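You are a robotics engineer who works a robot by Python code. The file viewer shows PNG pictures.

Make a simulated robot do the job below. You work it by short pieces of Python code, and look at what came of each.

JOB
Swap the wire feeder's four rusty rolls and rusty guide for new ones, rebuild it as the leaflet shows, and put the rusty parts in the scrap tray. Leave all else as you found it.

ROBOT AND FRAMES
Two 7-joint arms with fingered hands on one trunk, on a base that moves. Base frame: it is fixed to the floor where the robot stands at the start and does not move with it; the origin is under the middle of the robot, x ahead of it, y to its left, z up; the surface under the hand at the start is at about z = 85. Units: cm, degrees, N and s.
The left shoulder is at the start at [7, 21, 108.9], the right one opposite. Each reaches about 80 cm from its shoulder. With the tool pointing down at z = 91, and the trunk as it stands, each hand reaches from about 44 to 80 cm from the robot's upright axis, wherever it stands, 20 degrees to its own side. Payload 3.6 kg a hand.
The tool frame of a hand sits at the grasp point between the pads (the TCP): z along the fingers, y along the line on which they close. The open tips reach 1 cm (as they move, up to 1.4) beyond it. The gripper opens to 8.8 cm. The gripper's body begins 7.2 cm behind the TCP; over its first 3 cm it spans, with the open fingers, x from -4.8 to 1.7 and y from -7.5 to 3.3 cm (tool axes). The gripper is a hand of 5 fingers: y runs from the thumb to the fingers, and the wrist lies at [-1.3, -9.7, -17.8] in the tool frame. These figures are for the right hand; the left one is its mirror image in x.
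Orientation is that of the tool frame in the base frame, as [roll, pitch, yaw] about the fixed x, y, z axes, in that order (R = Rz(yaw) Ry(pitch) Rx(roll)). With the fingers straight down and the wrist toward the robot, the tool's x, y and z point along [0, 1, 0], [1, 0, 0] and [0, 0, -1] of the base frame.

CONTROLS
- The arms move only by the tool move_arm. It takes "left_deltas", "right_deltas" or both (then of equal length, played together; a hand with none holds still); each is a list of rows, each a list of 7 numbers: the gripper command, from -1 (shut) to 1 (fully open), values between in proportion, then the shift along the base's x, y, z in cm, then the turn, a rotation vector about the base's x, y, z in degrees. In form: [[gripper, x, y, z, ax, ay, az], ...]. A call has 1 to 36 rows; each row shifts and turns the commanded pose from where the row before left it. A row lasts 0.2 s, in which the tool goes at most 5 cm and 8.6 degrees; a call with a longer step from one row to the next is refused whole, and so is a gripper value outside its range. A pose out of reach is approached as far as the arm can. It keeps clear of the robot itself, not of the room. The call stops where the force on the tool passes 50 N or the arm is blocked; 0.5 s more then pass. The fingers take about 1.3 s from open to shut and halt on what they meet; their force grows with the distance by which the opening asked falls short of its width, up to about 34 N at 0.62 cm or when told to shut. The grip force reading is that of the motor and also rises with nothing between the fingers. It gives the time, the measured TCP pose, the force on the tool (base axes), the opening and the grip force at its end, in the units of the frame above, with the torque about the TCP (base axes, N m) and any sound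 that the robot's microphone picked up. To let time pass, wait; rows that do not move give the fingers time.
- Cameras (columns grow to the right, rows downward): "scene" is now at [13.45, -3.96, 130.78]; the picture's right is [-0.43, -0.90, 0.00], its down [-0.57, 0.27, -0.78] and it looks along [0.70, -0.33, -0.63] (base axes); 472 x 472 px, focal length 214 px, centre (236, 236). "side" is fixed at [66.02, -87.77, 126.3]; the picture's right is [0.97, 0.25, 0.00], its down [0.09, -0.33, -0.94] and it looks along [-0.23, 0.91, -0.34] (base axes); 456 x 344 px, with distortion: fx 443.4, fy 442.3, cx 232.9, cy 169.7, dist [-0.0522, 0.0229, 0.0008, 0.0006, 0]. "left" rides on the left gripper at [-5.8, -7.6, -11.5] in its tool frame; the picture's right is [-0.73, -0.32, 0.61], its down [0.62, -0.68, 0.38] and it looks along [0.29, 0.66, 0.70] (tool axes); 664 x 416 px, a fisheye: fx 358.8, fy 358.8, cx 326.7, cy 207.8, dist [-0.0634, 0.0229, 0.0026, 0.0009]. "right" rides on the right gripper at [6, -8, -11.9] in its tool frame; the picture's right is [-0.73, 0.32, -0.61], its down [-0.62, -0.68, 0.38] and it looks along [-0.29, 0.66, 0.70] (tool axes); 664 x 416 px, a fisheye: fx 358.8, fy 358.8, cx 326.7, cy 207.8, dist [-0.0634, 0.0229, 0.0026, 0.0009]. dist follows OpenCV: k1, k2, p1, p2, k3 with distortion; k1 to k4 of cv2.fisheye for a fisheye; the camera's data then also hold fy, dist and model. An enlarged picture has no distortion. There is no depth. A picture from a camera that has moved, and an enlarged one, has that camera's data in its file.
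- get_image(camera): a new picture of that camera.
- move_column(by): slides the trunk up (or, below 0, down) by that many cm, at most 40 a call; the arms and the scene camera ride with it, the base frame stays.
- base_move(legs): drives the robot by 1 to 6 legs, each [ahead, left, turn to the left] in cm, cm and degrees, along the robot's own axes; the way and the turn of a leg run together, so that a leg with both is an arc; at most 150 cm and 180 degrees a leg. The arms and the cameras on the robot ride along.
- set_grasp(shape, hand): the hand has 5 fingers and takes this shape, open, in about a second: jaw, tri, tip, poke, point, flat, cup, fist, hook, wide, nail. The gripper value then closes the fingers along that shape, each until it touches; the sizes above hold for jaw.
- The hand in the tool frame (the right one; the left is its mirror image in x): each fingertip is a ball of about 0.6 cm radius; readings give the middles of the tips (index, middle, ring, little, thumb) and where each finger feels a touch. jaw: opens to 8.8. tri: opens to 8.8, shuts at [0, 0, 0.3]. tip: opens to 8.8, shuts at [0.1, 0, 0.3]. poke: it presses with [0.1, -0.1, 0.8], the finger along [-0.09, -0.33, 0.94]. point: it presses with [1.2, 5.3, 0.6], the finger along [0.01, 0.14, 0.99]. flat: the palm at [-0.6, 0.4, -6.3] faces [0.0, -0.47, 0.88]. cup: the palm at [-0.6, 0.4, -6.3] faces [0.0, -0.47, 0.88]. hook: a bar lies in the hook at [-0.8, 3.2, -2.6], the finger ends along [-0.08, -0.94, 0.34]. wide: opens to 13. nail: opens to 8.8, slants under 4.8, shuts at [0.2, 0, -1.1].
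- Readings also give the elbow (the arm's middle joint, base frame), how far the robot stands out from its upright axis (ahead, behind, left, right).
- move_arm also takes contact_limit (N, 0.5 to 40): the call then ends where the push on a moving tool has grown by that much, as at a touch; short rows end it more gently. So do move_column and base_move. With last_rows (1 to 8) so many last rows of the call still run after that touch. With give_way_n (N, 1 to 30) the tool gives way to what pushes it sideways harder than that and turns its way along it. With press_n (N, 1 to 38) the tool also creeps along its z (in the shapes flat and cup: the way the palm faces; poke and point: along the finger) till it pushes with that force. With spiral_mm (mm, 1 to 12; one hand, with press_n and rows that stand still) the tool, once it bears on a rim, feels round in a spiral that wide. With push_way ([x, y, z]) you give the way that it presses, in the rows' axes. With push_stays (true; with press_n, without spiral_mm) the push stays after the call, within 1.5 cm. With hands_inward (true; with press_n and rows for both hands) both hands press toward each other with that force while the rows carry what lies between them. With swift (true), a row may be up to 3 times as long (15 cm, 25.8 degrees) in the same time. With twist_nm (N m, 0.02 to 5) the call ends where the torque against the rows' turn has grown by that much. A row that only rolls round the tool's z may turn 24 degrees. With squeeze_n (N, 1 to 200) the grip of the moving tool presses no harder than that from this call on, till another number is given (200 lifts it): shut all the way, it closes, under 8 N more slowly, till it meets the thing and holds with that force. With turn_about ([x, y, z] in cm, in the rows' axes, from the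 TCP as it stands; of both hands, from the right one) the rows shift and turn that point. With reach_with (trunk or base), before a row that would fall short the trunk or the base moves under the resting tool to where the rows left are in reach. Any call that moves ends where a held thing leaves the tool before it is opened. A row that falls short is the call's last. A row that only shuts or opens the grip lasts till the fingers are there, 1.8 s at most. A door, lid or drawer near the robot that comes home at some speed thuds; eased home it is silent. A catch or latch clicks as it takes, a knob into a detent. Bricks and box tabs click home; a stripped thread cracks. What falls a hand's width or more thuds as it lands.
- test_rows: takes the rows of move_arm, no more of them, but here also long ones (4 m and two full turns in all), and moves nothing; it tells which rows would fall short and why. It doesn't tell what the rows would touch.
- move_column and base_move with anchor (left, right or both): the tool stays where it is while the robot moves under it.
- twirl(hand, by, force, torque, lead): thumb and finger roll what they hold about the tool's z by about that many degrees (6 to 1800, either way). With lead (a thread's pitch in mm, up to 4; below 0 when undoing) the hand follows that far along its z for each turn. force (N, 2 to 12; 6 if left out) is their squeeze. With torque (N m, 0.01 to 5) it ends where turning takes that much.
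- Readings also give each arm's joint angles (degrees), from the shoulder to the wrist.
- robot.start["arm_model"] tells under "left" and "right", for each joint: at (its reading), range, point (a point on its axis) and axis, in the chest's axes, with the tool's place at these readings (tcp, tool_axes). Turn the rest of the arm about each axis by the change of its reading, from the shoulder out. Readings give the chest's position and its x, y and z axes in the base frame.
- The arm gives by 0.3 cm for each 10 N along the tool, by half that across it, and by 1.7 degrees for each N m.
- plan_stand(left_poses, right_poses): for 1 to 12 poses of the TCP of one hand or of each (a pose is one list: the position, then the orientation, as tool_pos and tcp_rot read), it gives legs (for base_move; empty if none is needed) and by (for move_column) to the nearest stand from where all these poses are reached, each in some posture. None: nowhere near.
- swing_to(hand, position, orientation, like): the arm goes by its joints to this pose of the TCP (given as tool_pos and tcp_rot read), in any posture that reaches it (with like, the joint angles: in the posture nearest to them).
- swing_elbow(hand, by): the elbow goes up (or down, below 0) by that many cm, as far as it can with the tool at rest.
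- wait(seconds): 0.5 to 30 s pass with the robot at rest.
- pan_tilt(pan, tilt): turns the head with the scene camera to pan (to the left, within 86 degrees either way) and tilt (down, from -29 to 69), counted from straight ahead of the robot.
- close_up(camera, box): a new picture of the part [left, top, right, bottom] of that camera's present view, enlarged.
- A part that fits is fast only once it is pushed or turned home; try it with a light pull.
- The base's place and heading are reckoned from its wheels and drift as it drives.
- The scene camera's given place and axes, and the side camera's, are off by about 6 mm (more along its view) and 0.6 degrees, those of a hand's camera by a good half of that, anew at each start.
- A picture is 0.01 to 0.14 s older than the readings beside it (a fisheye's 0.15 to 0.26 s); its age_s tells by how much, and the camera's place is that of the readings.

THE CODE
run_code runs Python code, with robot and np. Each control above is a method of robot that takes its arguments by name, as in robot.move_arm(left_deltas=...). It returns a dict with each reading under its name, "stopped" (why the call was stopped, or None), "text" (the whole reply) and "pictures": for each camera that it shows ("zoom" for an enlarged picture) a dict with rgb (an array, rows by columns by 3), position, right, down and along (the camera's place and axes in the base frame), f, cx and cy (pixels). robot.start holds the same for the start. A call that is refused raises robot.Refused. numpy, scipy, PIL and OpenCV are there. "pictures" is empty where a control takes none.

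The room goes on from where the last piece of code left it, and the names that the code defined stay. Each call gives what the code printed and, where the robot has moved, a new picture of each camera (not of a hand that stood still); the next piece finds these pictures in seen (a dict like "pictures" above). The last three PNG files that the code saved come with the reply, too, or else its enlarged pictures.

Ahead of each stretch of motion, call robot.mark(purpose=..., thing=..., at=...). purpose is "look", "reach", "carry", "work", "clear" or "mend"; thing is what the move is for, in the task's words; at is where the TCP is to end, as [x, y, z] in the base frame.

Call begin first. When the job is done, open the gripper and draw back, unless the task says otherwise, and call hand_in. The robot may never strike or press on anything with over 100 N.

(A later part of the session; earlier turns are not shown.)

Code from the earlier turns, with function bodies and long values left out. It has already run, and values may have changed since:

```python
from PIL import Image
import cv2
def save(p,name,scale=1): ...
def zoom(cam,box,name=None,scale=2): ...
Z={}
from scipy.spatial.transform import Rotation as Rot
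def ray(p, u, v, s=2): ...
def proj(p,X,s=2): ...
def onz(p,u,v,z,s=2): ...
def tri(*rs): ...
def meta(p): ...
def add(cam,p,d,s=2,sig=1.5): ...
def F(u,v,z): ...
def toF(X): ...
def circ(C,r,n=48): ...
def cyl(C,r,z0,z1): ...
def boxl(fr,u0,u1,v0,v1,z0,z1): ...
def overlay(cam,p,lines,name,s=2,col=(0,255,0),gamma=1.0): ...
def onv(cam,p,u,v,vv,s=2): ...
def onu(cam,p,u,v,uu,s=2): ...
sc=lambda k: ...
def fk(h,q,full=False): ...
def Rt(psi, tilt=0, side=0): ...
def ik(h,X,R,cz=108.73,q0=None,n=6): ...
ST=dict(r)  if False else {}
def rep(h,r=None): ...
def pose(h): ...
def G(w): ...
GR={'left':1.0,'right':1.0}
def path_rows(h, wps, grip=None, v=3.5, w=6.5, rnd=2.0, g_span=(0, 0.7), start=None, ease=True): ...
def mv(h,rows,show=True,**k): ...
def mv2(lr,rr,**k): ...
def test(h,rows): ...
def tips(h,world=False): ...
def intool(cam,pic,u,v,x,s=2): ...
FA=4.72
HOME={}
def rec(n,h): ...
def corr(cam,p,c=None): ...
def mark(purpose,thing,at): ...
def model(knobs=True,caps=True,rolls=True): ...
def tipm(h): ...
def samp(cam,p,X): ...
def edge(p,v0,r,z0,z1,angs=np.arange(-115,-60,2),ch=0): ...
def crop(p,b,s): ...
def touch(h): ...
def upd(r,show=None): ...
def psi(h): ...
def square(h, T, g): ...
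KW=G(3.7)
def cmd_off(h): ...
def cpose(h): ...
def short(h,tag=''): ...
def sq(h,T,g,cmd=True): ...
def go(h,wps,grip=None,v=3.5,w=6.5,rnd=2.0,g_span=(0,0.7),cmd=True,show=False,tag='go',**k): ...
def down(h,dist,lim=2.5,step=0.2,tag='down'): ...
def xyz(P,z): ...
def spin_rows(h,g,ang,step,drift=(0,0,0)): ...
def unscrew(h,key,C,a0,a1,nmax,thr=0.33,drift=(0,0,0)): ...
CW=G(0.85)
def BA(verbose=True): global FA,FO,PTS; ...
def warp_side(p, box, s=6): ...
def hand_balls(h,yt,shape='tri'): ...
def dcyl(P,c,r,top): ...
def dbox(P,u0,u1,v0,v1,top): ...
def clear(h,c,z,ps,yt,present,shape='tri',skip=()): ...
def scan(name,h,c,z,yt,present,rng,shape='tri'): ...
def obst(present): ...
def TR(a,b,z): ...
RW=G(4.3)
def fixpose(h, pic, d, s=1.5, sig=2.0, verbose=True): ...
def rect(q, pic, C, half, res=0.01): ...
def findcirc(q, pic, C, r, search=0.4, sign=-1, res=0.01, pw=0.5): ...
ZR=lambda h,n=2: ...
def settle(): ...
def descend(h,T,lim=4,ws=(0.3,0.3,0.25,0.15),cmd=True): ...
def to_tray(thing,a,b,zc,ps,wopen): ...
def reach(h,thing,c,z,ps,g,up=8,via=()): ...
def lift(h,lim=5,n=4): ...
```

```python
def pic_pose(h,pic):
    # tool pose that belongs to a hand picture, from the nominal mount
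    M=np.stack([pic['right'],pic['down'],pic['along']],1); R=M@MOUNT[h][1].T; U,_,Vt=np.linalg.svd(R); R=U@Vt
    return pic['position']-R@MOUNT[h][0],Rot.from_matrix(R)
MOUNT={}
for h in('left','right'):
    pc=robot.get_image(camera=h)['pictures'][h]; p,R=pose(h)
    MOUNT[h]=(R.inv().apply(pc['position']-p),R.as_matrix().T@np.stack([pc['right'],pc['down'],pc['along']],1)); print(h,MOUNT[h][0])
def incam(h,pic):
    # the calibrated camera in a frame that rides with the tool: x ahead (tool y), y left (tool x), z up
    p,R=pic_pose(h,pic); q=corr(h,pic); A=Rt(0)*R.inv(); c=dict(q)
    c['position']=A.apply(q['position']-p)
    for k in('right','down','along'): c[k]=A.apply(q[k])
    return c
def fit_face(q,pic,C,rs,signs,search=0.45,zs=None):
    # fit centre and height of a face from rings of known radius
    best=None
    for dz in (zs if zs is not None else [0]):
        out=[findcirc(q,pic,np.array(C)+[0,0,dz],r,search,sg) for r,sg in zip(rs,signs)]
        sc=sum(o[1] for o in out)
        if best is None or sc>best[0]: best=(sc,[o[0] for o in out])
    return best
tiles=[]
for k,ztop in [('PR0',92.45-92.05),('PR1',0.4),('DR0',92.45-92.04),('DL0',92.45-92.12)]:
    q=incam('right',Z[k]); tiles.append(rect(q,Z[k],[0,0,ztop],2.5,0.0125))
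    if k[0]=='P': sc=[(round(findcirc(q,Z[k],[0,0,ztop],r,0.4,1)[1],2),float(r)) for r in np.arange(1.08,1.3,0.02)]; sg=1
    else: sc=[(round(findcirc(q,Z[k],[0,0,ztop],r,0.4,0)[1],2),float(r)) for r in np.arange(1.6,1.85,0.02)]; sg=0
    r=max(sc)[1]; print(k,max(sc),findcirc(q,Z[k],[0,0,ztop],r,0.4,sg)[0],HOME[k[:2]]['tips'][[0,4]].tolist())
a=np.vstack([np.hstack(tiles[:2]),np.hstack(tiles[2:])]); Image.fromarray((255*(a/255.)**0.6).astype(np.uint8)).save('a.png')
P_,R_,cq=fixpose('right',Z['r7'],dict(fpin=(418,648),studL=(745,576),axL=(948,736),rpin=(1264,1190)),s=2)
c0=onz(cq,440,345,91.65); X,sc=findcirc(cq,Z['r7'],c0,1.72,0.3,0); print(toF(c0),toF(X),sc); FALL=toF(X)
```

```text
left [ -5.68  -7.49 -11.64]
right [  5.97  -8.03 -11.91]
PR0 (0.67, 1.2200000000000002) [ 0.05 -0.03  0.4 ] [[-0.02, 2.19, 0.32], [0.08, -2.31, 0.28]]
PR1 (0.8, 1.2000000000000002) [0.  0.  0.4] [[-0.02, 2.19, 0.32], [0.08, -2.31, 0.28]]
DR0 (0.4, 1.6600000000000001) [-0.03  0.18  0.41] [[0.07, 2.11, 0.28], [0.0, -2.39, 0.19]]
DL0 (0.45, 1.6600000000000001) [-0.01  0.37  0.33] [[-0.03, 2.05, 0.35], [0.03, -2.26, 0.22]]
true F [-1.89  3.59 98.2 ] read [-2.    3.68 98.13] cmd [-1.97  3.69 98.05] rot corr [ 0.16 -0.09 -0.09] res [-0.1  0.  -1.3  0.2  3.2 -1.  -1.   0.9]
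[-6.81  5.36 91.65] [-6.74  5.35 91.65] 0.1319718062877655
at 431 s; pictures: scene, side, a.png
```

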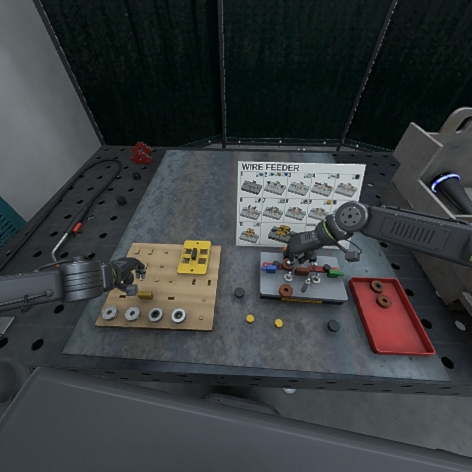

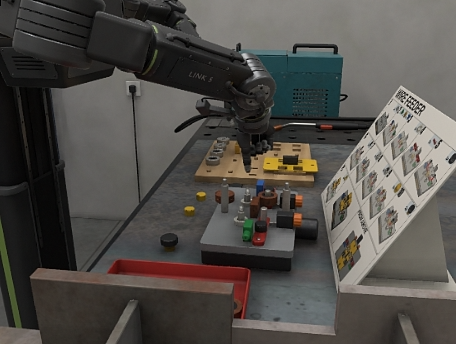

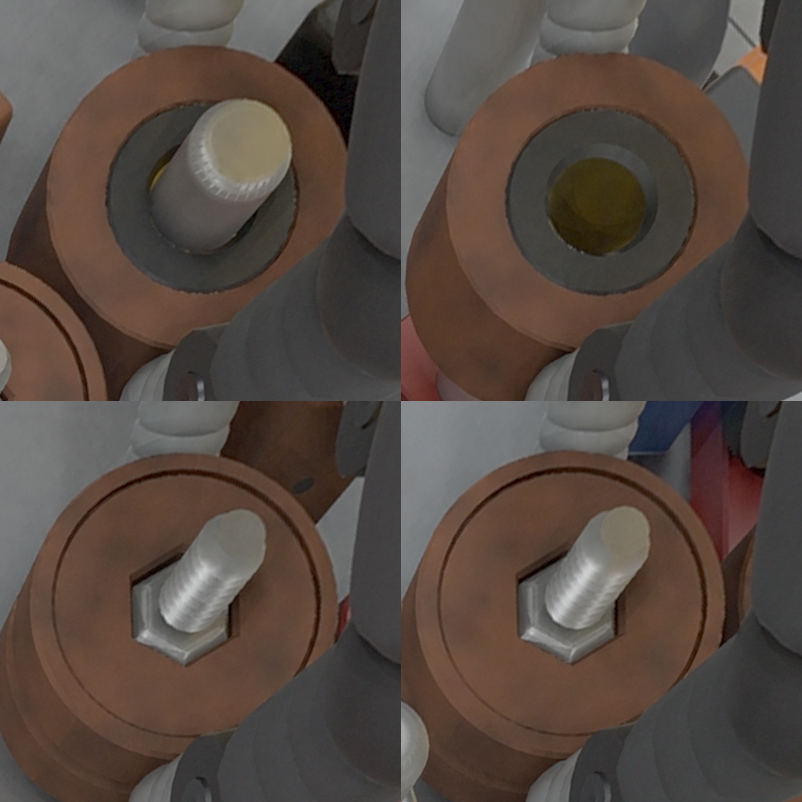

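```python
BOX={'right':[190,150,440,400],'left':[225,140,475,390]}
RING={'D':(1.66,0),'P':(1.2,1)}
def see(h,kind,ztop,name=None,search=0.6,guess=(0,0)):
    # centre of a roll's top face, relative to the TCP, as a base-frame offset; ztop: its height over the TCP
    pic=zoom(h,BOX[h]); q=incam(h,pic); r,sg=RING[kind]
    X,sc=findcirc(q,pic,[guess[0],guess[1],ztop],r,search,sg)
    print('  seen ahead %.2f left %.2f score %.2f'%(X[0],X[1],sc))
    if name:
        im=rect(q,pic,[0,0,ztop],2.6,0.01); im=(255*(im/255.)**0.6).astype(np.uint8).copy()
        c=(int(round((260-X[1]*100)*16)),int(round((260-X[0]*100)*16))); cv2.circle(im,c,int(r*1600),(0,255,0),1,cv2.LINE_AA,4); cv2.drawMarker(im,(260,260),(255,0,255),cv2.MARKER_CROSS,20,1)
        Image.fromarray(im).resize((900,900)).save(name)
    a=np.radians(psi(h)); return np.array([X[0]*np.cos(a)-X[1]*np.sin(a),X[0]*np.sin(a)+X[1]*np.cos(a),0]),X,pic
def rel(h,d,lim=4,ws=(0.3,0.3,0.25,0.15),tag='rel',rot=(0,0,0),zr=0):
    rows=[[GR[h],*map(float,np.array(d)*w),*map(float,np.array(rot)*w)] for w in ws]+ZR(h,zr)
    mv(h,rows,show=False,**({'contact_limit':lim} if lim else {})); short(h,tag)
T=F(FALL[0],FALL[1],91.25)
mark('mend','left rusty drive roll',T)
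rows=path_rows('right',[(F(FALL[0],FALL[1],97),Rt(FA+55)),(T+[0,0,2.0],None)],G(4.6),start=cpose('right'),g_span=(0,0.5),v=2.5)+[[G(4.6),0,0,0,0,0,0]]*2
mv('right',rows,show=False); short('right')
d,X,_=see('right','D',91.65-pose('right')[0][2],'a.png')
```

```text
t=433.9 F[-6.78  5.28 93.38] psi 55.5 rp [179.8, -0.1] f [0.3, -0.2, -0.3] tq [-0.01, -0.04, 0.03] w 4.41 gf 0.0 stop None
  seen ahead 0.05 left 0.17 score 0.54
at 434 s; pictures: scene, right, side, a.png
```

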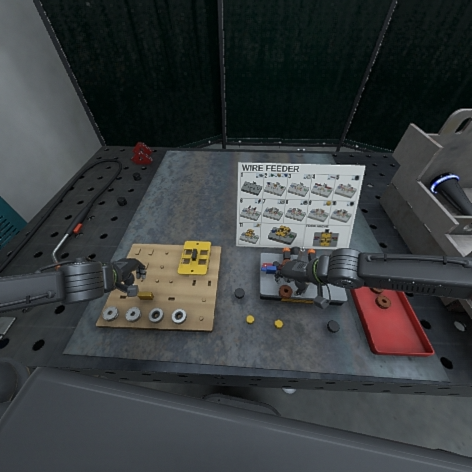

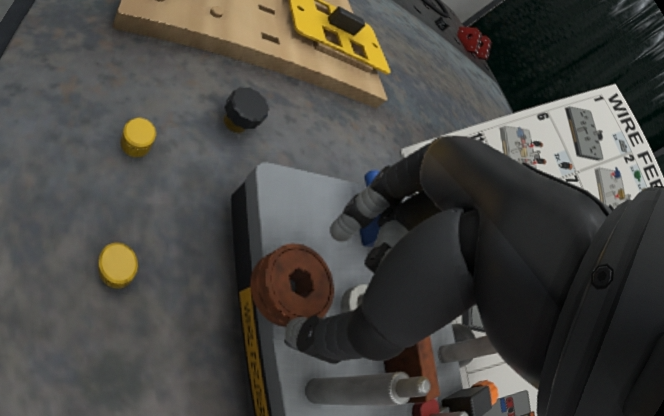

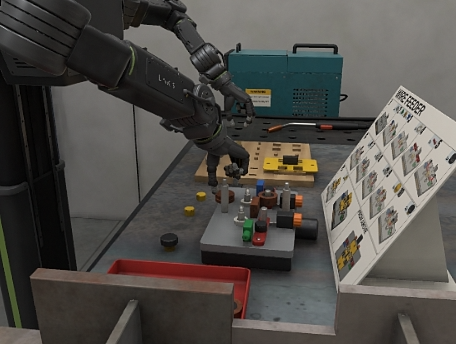

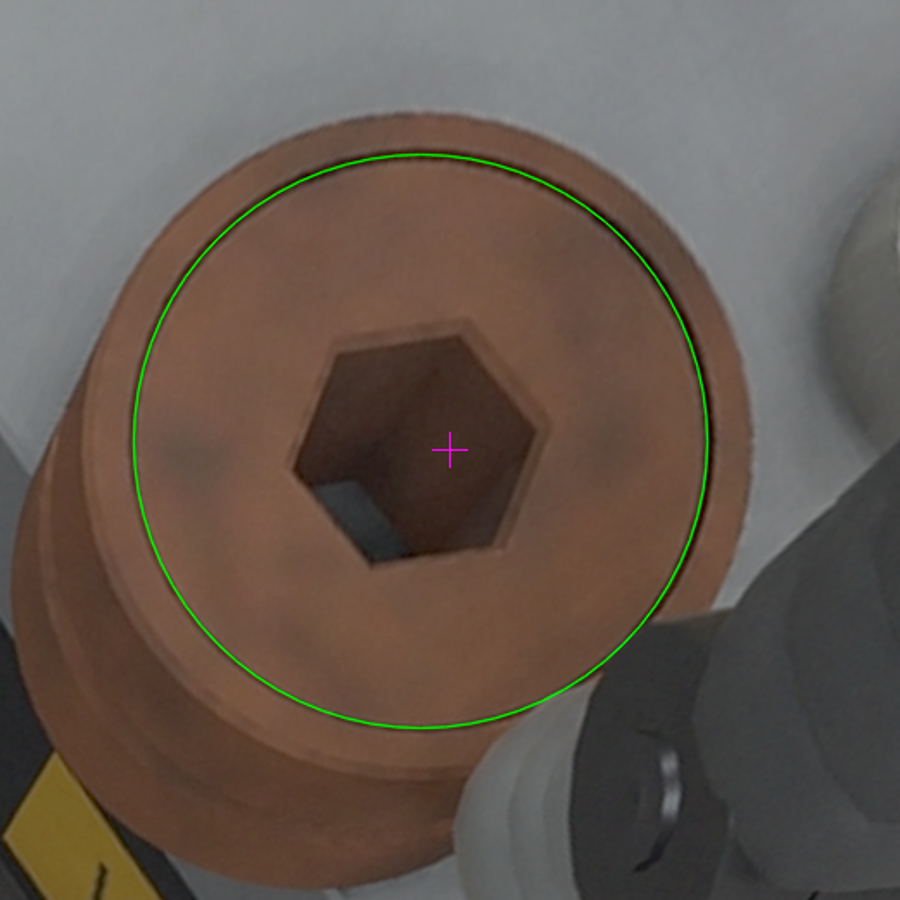

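```python
def centre_and_grip(h,kind,ztop,zgrasp,d,sq_n=9,tol=0.1,name='a.png',g=-1):
    rel(h,[d[0],d[1],zgrasp-pose(h)[0][2]],zr=1); assert not ST['stopped']
    d,X,_=see(h,kind,ztop-pose(h)[0][2])
    pre=[]
    if abs(X[1])>tol or abs(X[0])>0.25: pre=[[GR[h],float(d[0]),float(d[1]),0,0,0,0],[GR[h],0,0,0,0,0,0]]
    mv(h,pre+[[g,0,0,0,0,0,0]]*2,squeeze_n=sq_n,show=False); short(h,'grip'); touch(h)
    return see(h,kind,ztop-pose(h)[0][2],name)
d,X,_=centre_and_grip('right','D',91.65,91.2,d)
```

```text
rel t=435.3 F[-6.78  5.51 91.15] psi 55.5 rp [179.8, -0.1] f [0.6, -0.1, 0.6] tq [-0.02, 0.0, 0.02] w 4.41 gf 0.0 stop None
  seen ahead -0.17 left 0.15 score 0.22
grip t=437.3 F[-7.07  5.42 91.23] psi 55.5 rp [179.8, -0.1] f [-0.9, -0.9, -0.5] tq [0.0, 0.01, 0.01] w 3.27 gf 9.2 stop None
tips [[0.02, 2.17, 0.35], [-0.68, -0.24, -4.73], [0.03, -2.29, 0.16]] touch [[0.16, 1.9, 0.26], None, None, None, [0.05, -1.88, 0.21]]
  seen ahead 0.02 left -0.04 score 0.39
at 437 s; pictures: scene, right, side, a.png
```

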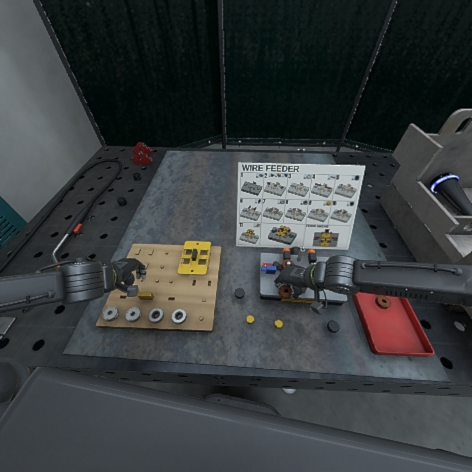

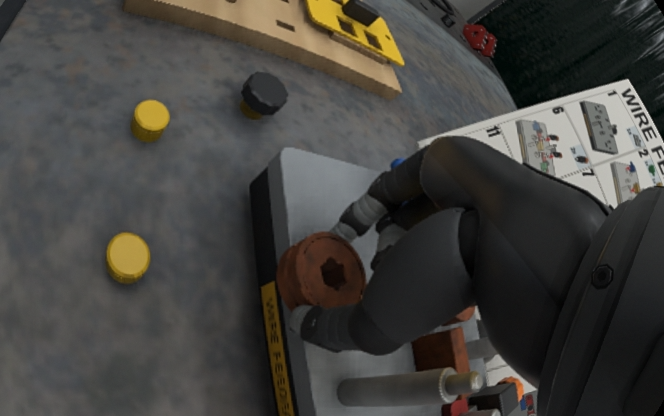

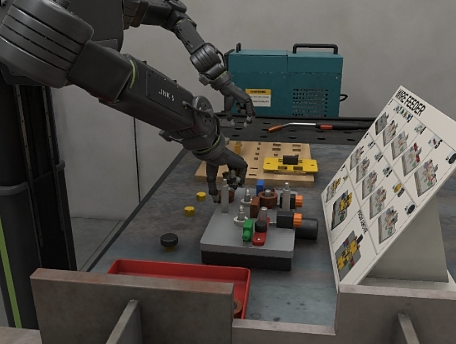

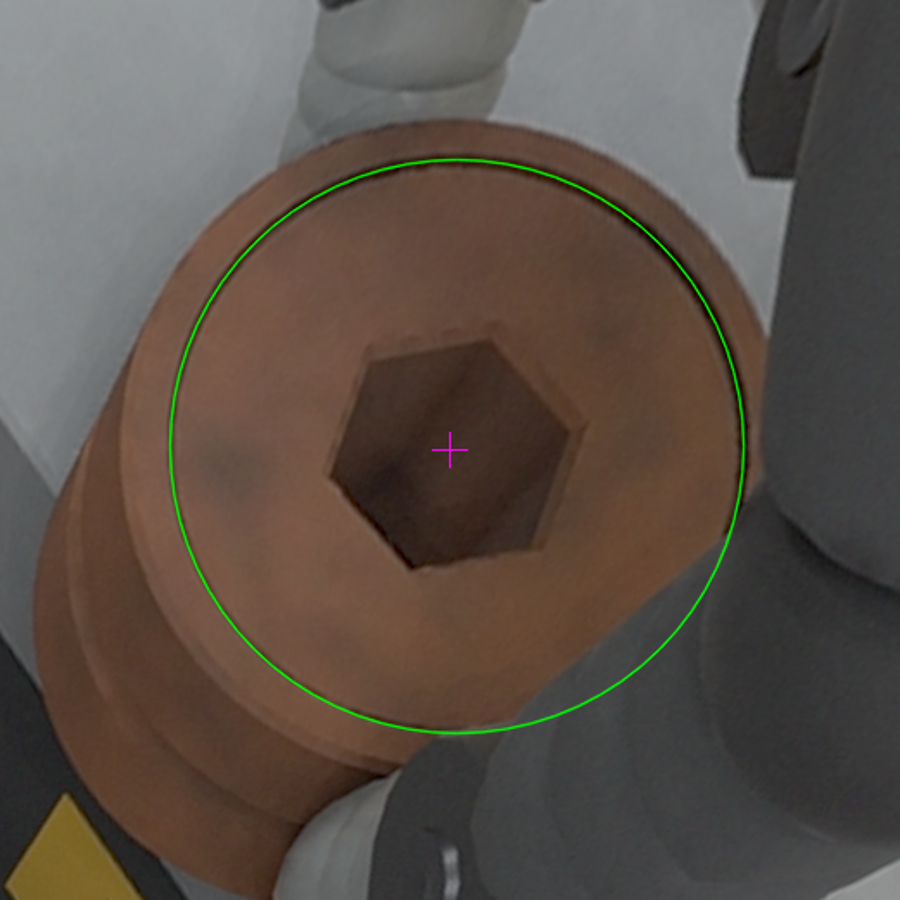

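```python
to_tray('left rusty drive roll',-1.6,0,87.05,75,RW)
reach('right','rusty guide',(0,0),92.2,2,G(2.4),up=9,via=[(F(-2,-12,100.5),Rt(FA+40))])
mv('right',[[-1,0,0,0,0,0,0]]*2,squeeze_n=12,show=False); short('right','grip'); touch('right'); rec('G','right')
Z['G0']=zoom('right',BOX['right'],'a.png',1.5)
mark('carry','rusty guide',TR(4,4.6,89))
lift('right',lim=12,n=2)
z=zoom('side',[215,165,300,250],'c.png',2.5)
```

```text
over tray t=441.1 F[ -9.96 -25.5   88.06] psi 70.0 rp [-179.6, 0.1] f [0.2, -0.9, -1.6] tq [-0.01, 0.01, -0.03] w 3.27 gf 9.2 stop None
down t=443.1 F[-10.21 -25.53  87.07] psi 70.0 rp [-179.7, 0.1] f [-0.6, 1.4, -0.8] tq [0.04, 0.01, 0.01] w 3.3 gf 9.3 stop stopped in row 8 (right hand): the force on the tool changed by as much as was asked; the commanded pose now lies on the row's line, as far along as the tool got
above t=449.5 F[-0.    0.05 94.23] psi 2.2 rp [-179.5, 0.3] f [0.4, -0.7, -0.3] tq [-0.02, 0.02, 0.01] w 2.42 gf 0.0 stop None
descend t=450.8 F[ 0.04  0.1  92.31] psi 2.2 rp [-179.5, 0.3] f [-0.2, -0.9, 0.5] tq [0.0, 0.01, 0.0] w 2.42 gf 0.0 stop None
grip t=453.2 F[ 0.02  0.05 92.29] psi 2.0 rp [-179.5, 0.3] f [0.0, -2.8, 1.9] tq [-0.04, -0.02, -0.07] w 0.7 gf 12.4 stop None
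tips [[0.27, 0.82, 0.4], [-0.69, -0.25, -4.87], [-0.03, -1.27, 0.33]] touch [[0.37, 0.56, 0.3], None, None, None, [0.0, -0.98, 0.27]]
lift t=454.9 F[ 0.07 -0.01 94.24] psi 2.2 rp [-179.5, 0.3] f [-0.3, -1.3, -1.6] tq [0.0, 0.02, 0.0] w 0.78 gf 12.2 stop None
tips [[0.27, 0.82, 0.4], [-0.69, -0.25, -4.87], [0.03, -1.2, 0.22]] touch [[0.29, 0.49, 0.43], None, None, None, [0.06, -0.87, 0.14]]
at 455 s; pictures: scene, right, side, a.png, c.png
```

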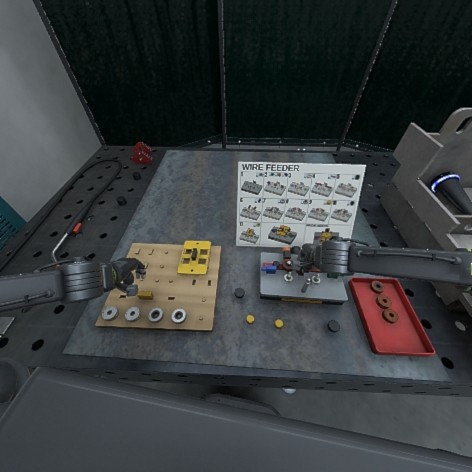

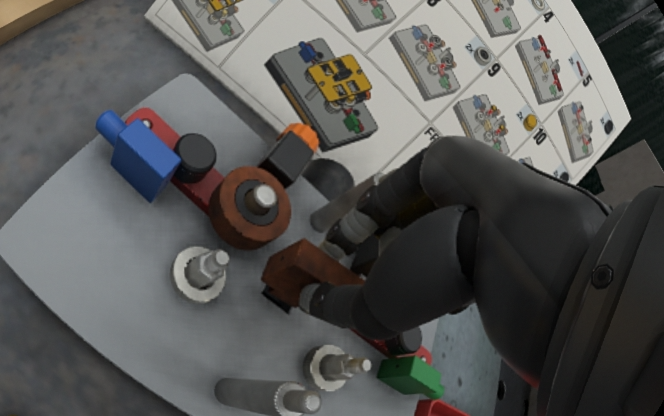

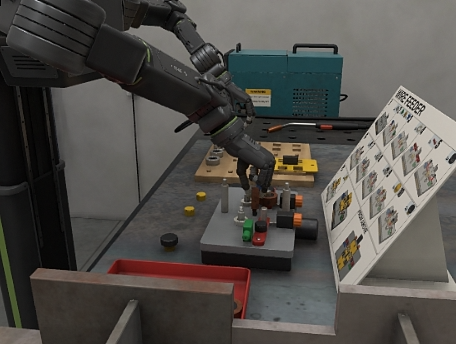

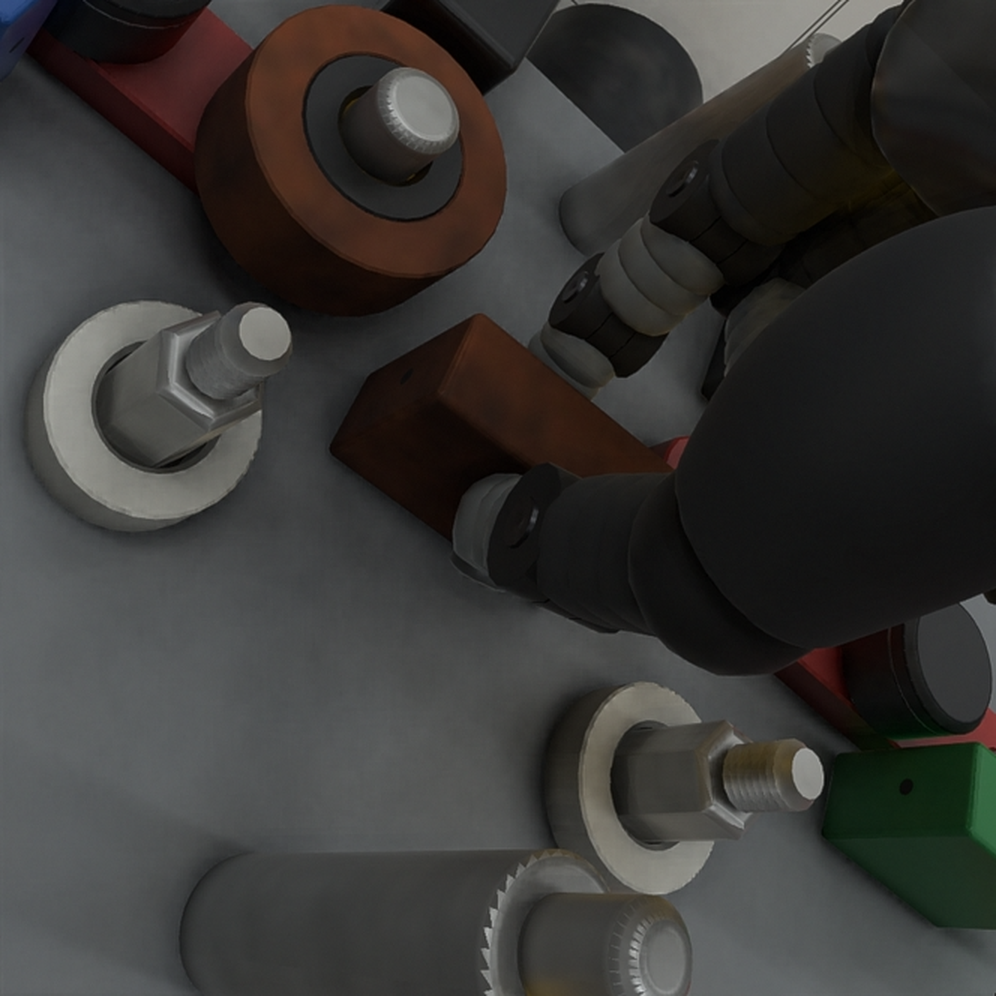

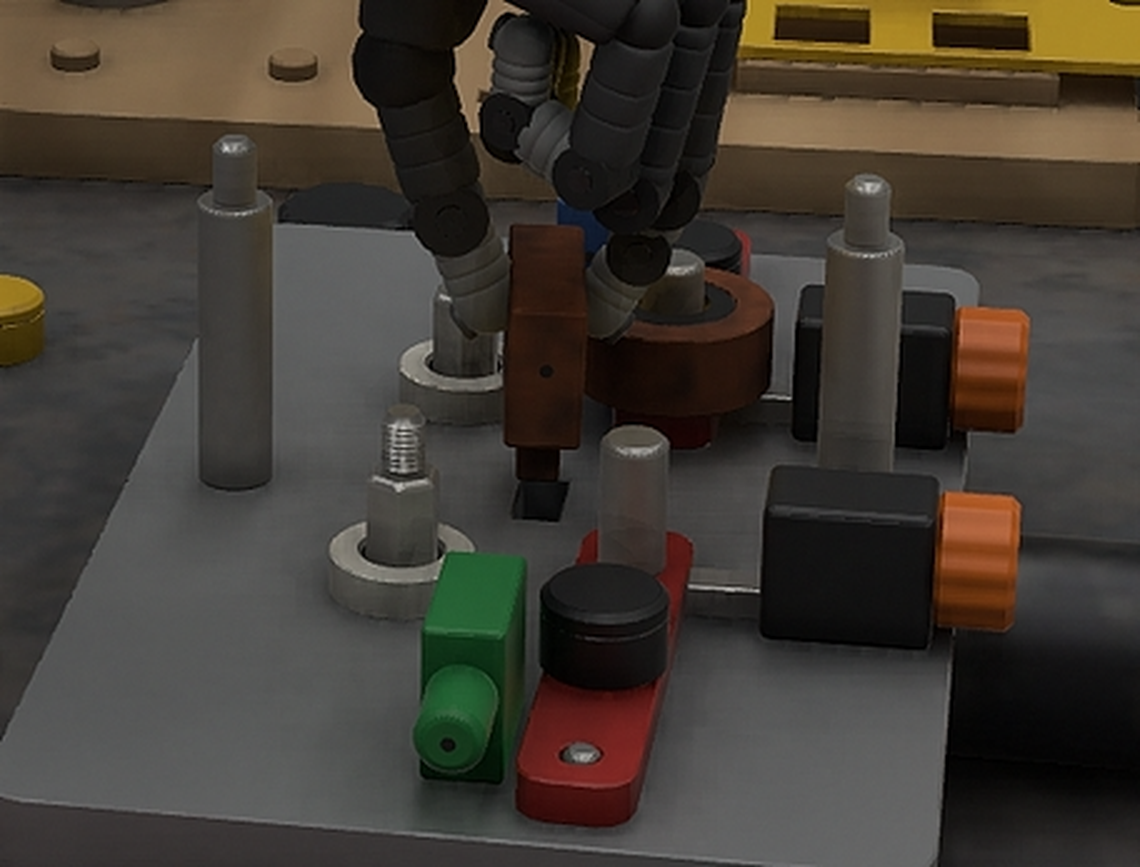

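```python
to_tray('rusty guide',3.0,4.2,89.15,40,G(2.6))
T=F(2.0,4.2,92.05); mark('reach','left rusty pressure roll',T); p=pose('right')[0]
rows=path_rows('right',[(p+[0,0,8],None),(F(0,-10,100.5),Rt(FA+50)),(F(2,4.2,100),None),(T+[0,0,2.0],None)],RW,rnd=1.5,start=cpose('right'),g_span=(0.25,0.7))+[[RW,0,0,0,0,0,0]]*2
t=test('right',rows); assert 'every row' in t
mv('right',rows,show=False); short('right','above')
d,X,_=see('right','P',92.45-pose('right')[0][2],'a.png')
Z['r8']=zoom('right',[150,150,400,416],'b.png',2)
Z['s8']=zoom('scene',[345,265,445,365],'c.png',2)
```

```text
over tray t=458.3 F[ -5.1  -29.31  90.03] psi 35.0 rp [-179.9, -0.1] f [0.1, 0.0, -0.5] tq [0.03, 0.04, 0.0] w 0.63 gf 11.8 stop None
down t=459.9 F[ -5.06 -29.46  89.36] psi 35.0 rp [-179.9, -0.1] f [-0.5, 0.4, 1.0] tq [-0.03, 0.02, -0.01] w 0.62 gf 12.0 stop stopped in row 6 (right hand): the force on the tool changed by as much as was asked; the commanded pose now lies on the row's line, as far along as the tool got
TEST 18 every row is in reach
right fingertips at the last pose, as now bent (base frame): [[54.1, -6.9, 93.7], [53.4, -9.1, 98.0], [54.4, -10.1, 98.7], [55.2, -10.8, 99.2], [51.9, -10.1, 93.8]]
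above t=465.5 F[ 2.12  4.22 94.06] psi 50.3 rp [179.9, -0.1] f [1.0, 0.4, 0.0] tq [-0.01, 0.03, -0.01] w 4.25 gf 0.1 stop None
  seen ahead -0.13 left 0.16 score 0.69
at 465 s; pictures: scene, right, side, a.png, b.png, c.png
```

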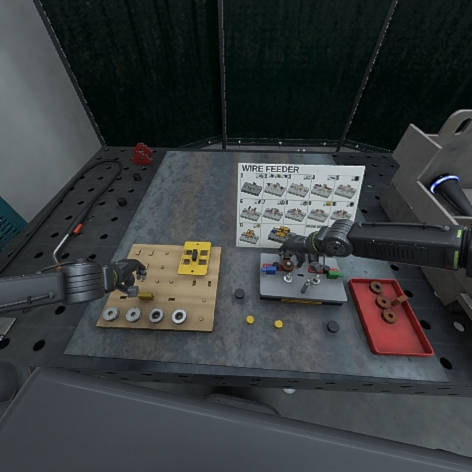

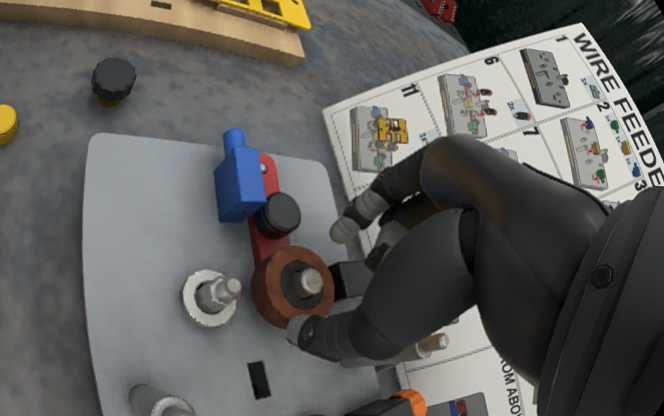

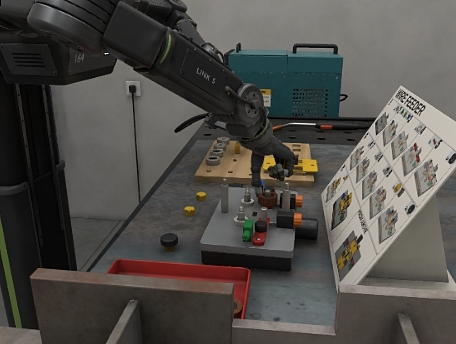

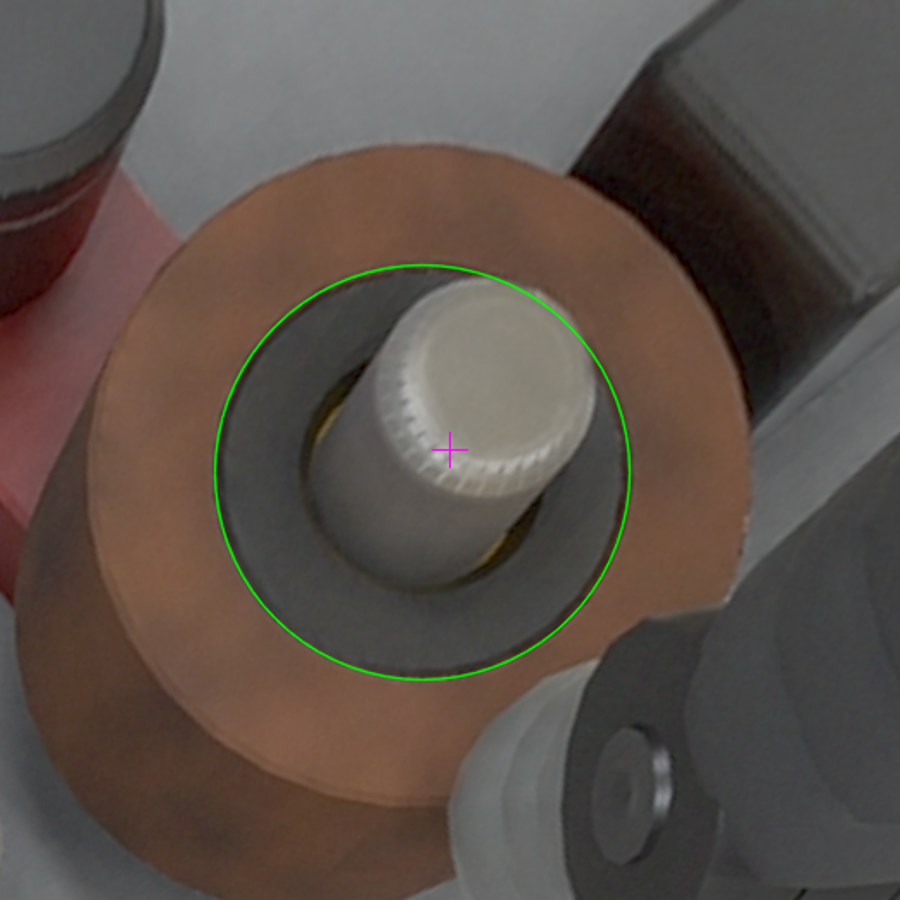

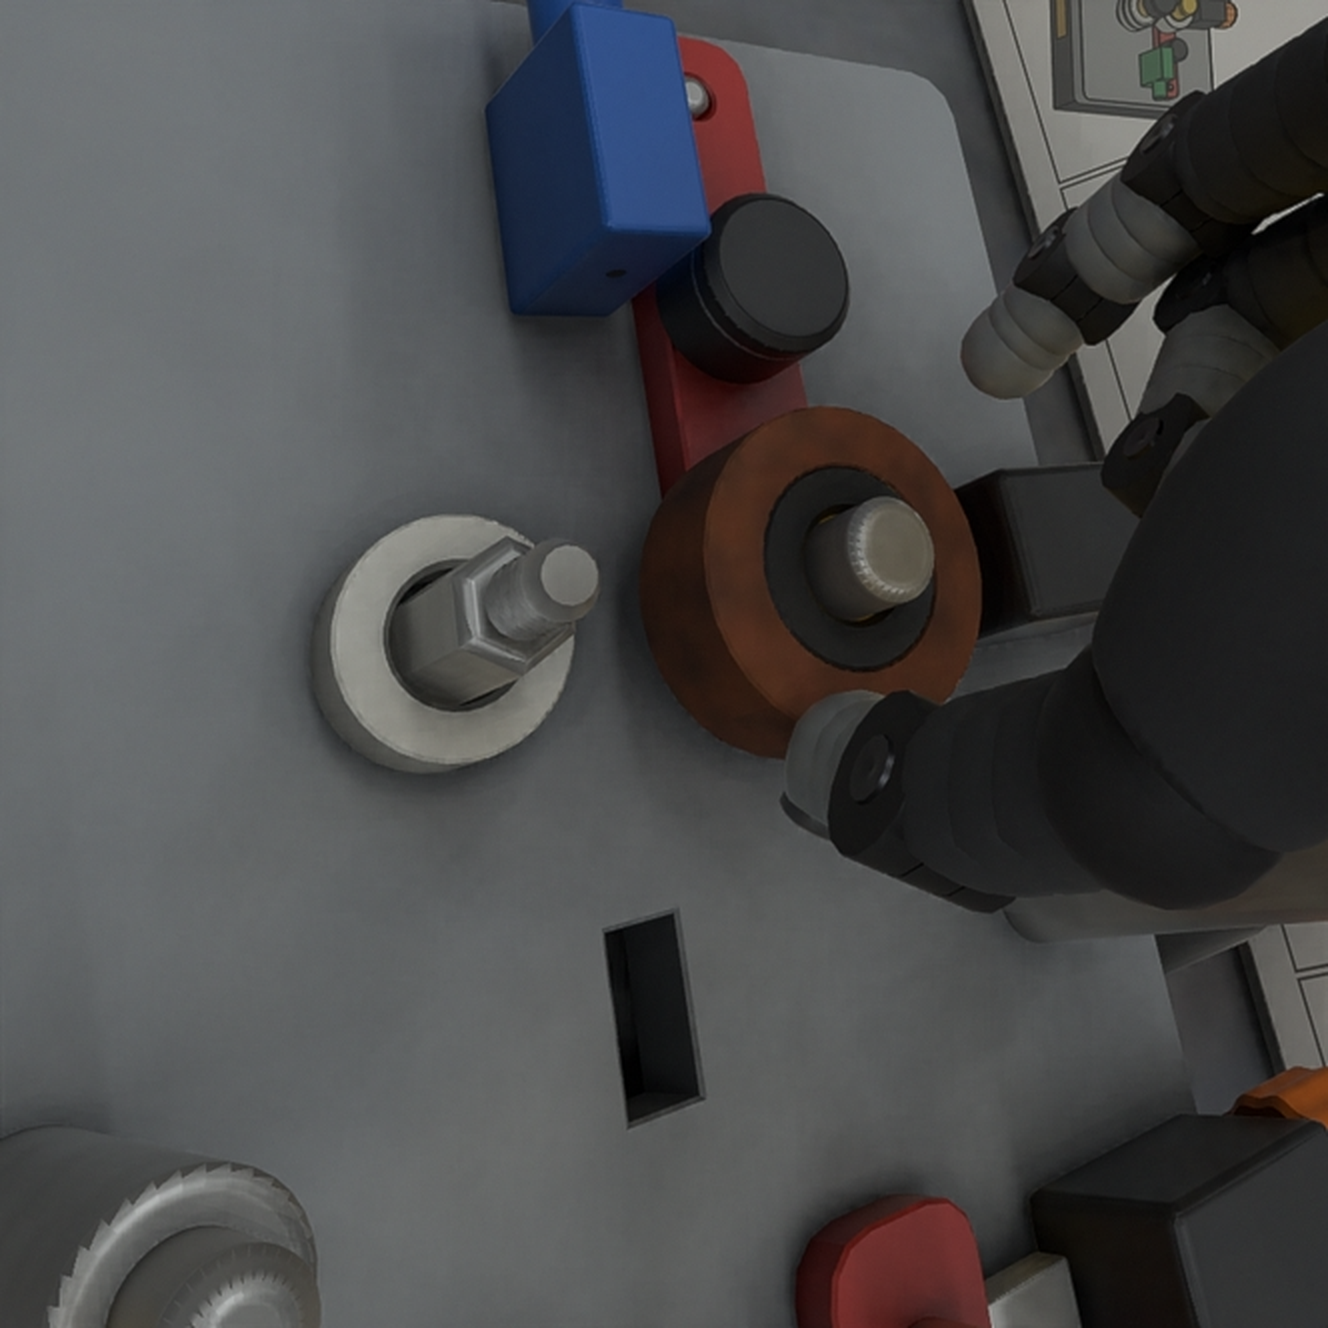

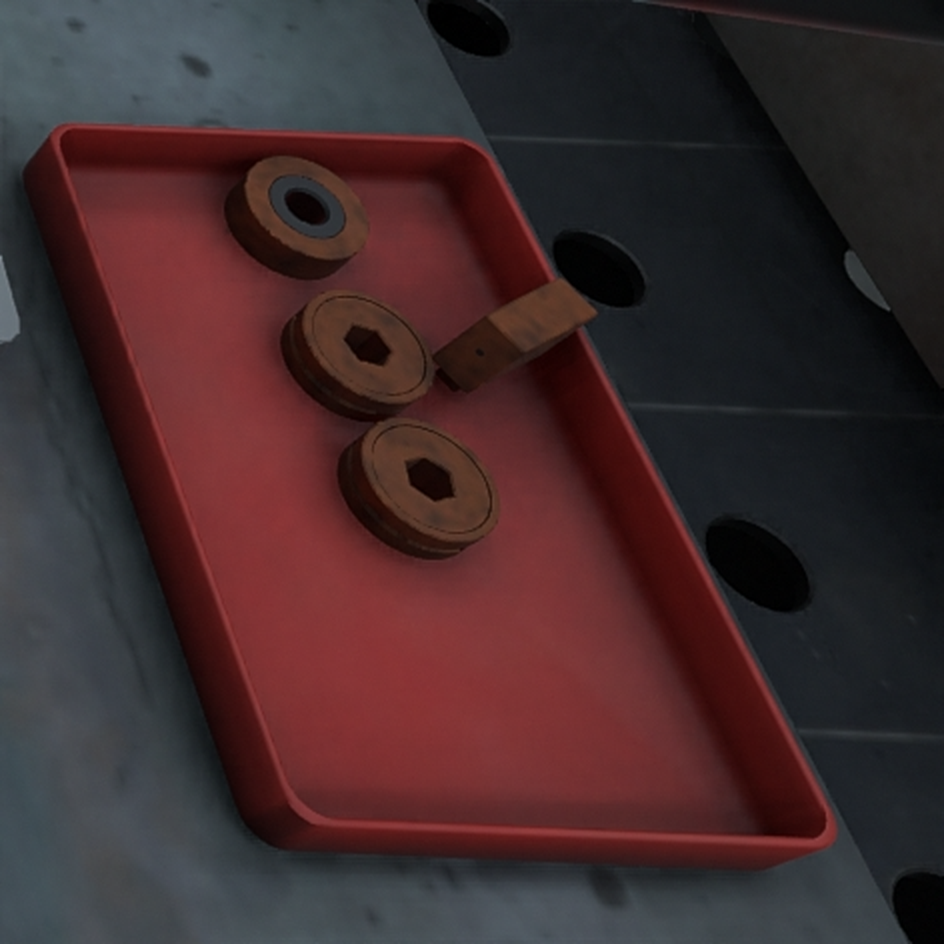

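```python
P_,R_,cq=fixpose('right',Z['r8'],dict(studL=(569,574),axL=(893,548),lbc=(781,268)),s=2)
for a in [(602,930),(679,907),(707,1099),(627,1130)]: print('slot',toF(onz(cq,*a,90.03)))
d,X,_=centre_and_grip('right','P',92.45,92.0,d,sq_n=9)
assert abs(X[1])<0.17
mark('carry','left rusty pressure roll',TR(-6.3,0,87))
lift('right')
d,X,_=see('right','P',0.45,'b.png')
```

```text
true F [ 2.16  4.1  94.05] read [ 2.12  4.22 94.06] cmd [ 1.97  4.23 94.01] rot corr [-0.05 -0.12 -0.01] res [-1.2  0.7  0.7 -2.2  1.   1.9]
slot [-0.44  0.95 90.03]
slot [ 0.52  0.96 90.03]
slot [ 0.53 -1.   90.03]
slot [-0.44 -1.   90.03]
rel t=466.8 F[ 1.96  4.23 91.81] psi 50.3 rp [180.0, -0.2] f [0.0, 0.4, -0.4] tq [0.0, 0.0, 0.0] w 4.25 gf 0.0 stop None
  seen ahead -0.21 left 0.10 score 0.60
grip t=468.4 F[ 2.    4.27 91.85] psi 50.3 rp [180.0, -0.1] f [0.4, -0.4, 0.8] tq [0.01, 0.01, 0.01] w 3.2 gf 9.2 stop None
tips [[0.07, 2.17, 0.3], [-0.73, -0.31, -4.65], [0.03, -2.41, 0.32]] touch [[-0.04, 1.88, 0.27], None, None, None, [0.04, -1.95, 0.3]]
  seen ahead -0.11 left -0.03 score 0.69
lift t=470.8 F[ 1.91  4.23 94.78] psi 50.3 rp [180.0, -0.1] f [-0.3, -0.3, -1.9] tq [0.02, 0.05, -0.01] w 3.25 gf 9.3 stop None
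tips [[0.07, 2.17, 0.3], [-0.69, -0.22, -4.84], [-0.07, -2.41, 0.22]] touch [[0.01, 1.81, 0.33], None, None, None, [0.02, -2.06, 0.21]]
  seen ahead -0.01 left -0.13 score 0.76
at 471 s; pictures: scene, right, side, a.png, b.png
```

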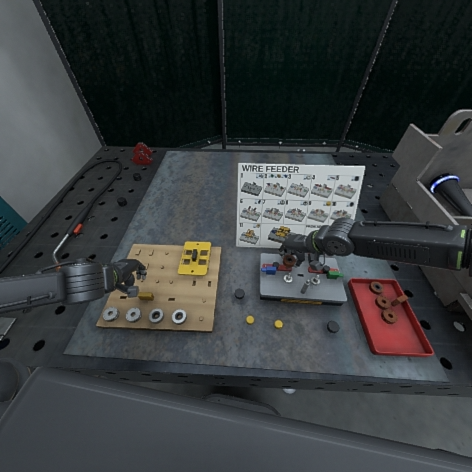

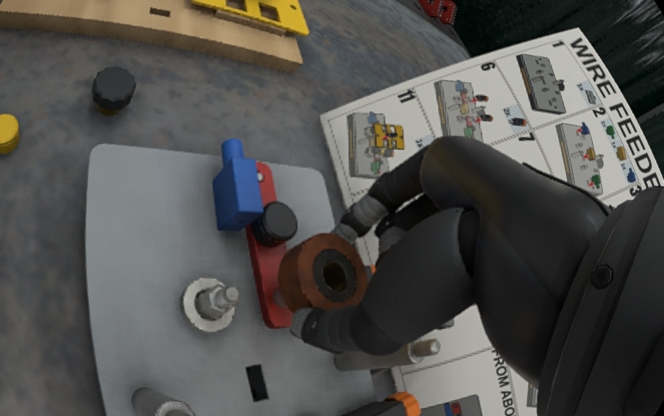

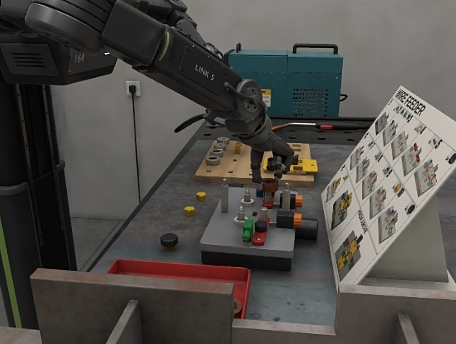

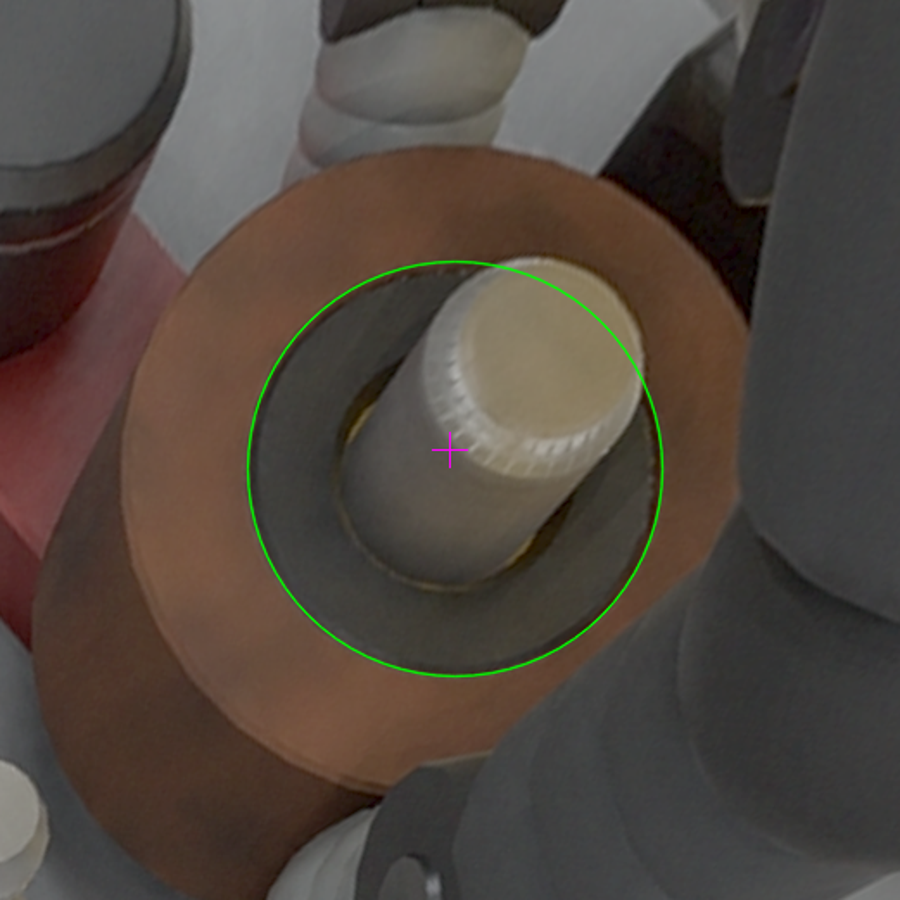

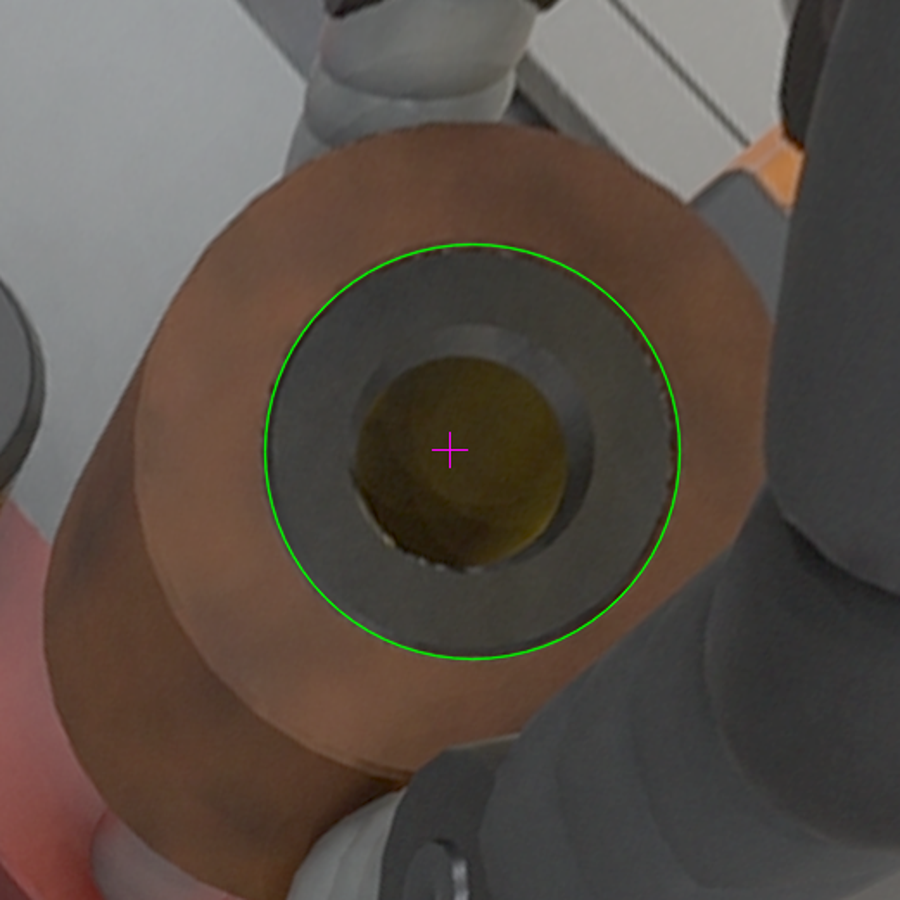

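```python
import inspect
names=['zoom','save','ray','proj','onz','tri','corr','F','toF','TR','Rt','G','upd','pose','cpose','psi','tips','touch','short','rec','xyz','mark','path_rows','mv','mv2','go','test','down','descend','rel','lift','reach','to_tray','settle','sq','spin_rows','unscrew','edge','model','tipm','overlay','cyl','boxl','rect','findcirc','incam','see','centre_and_grip','fixpose','clear','scan','ik','fk']
out=[]
for n in names:
    f=globals().get(n)
    if f is None: out.append(n+' MISSING'); continue
    try: out.append(n+str(inspect.signature(f)))
    except Exception as e: out.append(n+' ?')
print('\n'.join(out))
print(GR,KW,CW,RW)
```

```text
zoom(cam, box, name=None, scale=2)
save(p, name, scale=1)
ray(p, u, v, s=2)
proj(p, X, s=2)
onz(p, u, v, z, s=2)
tri(*rs)
corr(cam, p, c=None)
F(u, v, z)
toF(X)
TR(a, b, z)
Rt(psi, tilt=0, side=0)
G(w)
upd(r, show=None)
pose(h)
cpose(h)
psi(h)
tips(h, world=False)
touch(h)
short(h, tag='')
rec(n, h)
xyz(P, z)
mark(purpose, thing, at)
path_rows(h, wps, grip=None, v=3.5, w=6.5, rnd=2.0, g_span=(0, 0.7), start=None, ease=True)
mv(h, rows, show=True, **k)
mv2(lr, rr, **k)
go(h, wps, grip=None, v=3.5, w=6.5, rnd=2.0, g_span=(0, 0.7), cmd=True, show=False, tag='go', **k)
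test(h, rows)
down(h, dist, lim=2.5, step=0.2, tag='down')
descend(h, T, lim=4, ws=(0.3, 0.3, 0.25, 0.15), cmd=True)
rel(h, d, lim=4, ws=(0.3, 0.3, 0.25, 0.15), tag='rel', rot=(0, 0, 0), zr=0)
lift(h, lim=5, n=4)
reach(h, thing, c, z, ps, g, up=8, via=())
to_tray(thing, a, b, zc, ps, wopen)
settle()
sq(h, T, g, cmd=True)
spin_rows(h, g, ang, step, drift=(0, 0, 0))
unscrew(h, key, C, a0, a1, nmax, thr=0.33, drift=(0, 0, 0))
edge(p, v0, r, z0, z1, angs=array([-115, -113, -111, -109, -107, -105, -103, -101,  -99,  -97,  -95,  -93,  -91,  -89,  -87,  -85,  -83,  -81,  -79,  -77,  -75,  -73,  -71,  -69,  -67,
        -65,  -63,  -61]), ch=0)
model(knobs=True, caps=True, rolls=True)
tipm(h)
overlay(cam, p, lines, name, s=2, col=(0, 255, 0), gamma=1.0)
cyl(C, r, z0, z1)
boxl(fr, u0, u1, v0, v1, z0, z1)
rect(q, pic, C, half, res=0.01)
findcirc(q, pic, C, r, search=0.4, sign=-1, res=0.01, pw=0.5)
incam(h, pic)
see(h, kind, ztop, name=None, search=0.6, guess=(0, 0))
centre_and_grip(h, kind, ztop, zgrasp, d, sq_n=9, tol=0.1, name='a.png', g=-1)
fixpose(h, pic, d, s=1.5, sig=2.0, verbose=True)
clear(h, c, z, ps, yt, present, shape='tri', skip=())
scan(name, h, c, z, yt, present, rng, shape='tri')
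ik(h, X, R, cz=108.73, q0=None, n=6)
fk(h, q, full=False)
{'left': -0.40909090909090917, 'right': -1} -0.15909090909090917 -0.8068181818181819 -0.022727272727272818
at 471 s; pictures: none, as the robot has not moved
```

```python
to_tray('left rusty pressure roll',-6.3,0,86.85,75,RW)
short('right'); touch('right')
Z['t9']=zoom('right',[150,80,500,416],'a.png',2)
Z['l9']=zoom('left',[130,60,560,416],'b.png',2)
```

```text
over tray t=475.3 F[-14.59 -25.74  87.95] psi 70.3 rp [-179.4, -0.2] f [0.3, 0.7, -0.4] tq [0.0, -0.01, 0.01] w 3.26 gf 9.1 stop None
down t=477.1 F[-14.67 -25.58  86.91] psi 70.3 rp [-179.4, -0.2] f [-0.7, 1.3, 0.7] tq [0.02, 0.03, 0.0] w 3.34 gf 9.4 stop stopped in row 7 (right hand): the force on the tool changed by as much as was asked; the commanded pose now lies on the row's line, as far along as the tool got
 t=478.7 F[-14.68 -25.58  86.92] psi 70.3 rp [-179.4, -0.2] f [0.3, 0.4, 0.2] tq [0.0, -0.01, -0.02] w 4.29 gf 0.1 stop None
tips [[0.05, 2.65, 0.25], [-0.63, -0.29, -3.97], [-0.06, -2.93, 0.2]] touch None
at 479 s; pictures: scene, right, side, a.png, b.png
```

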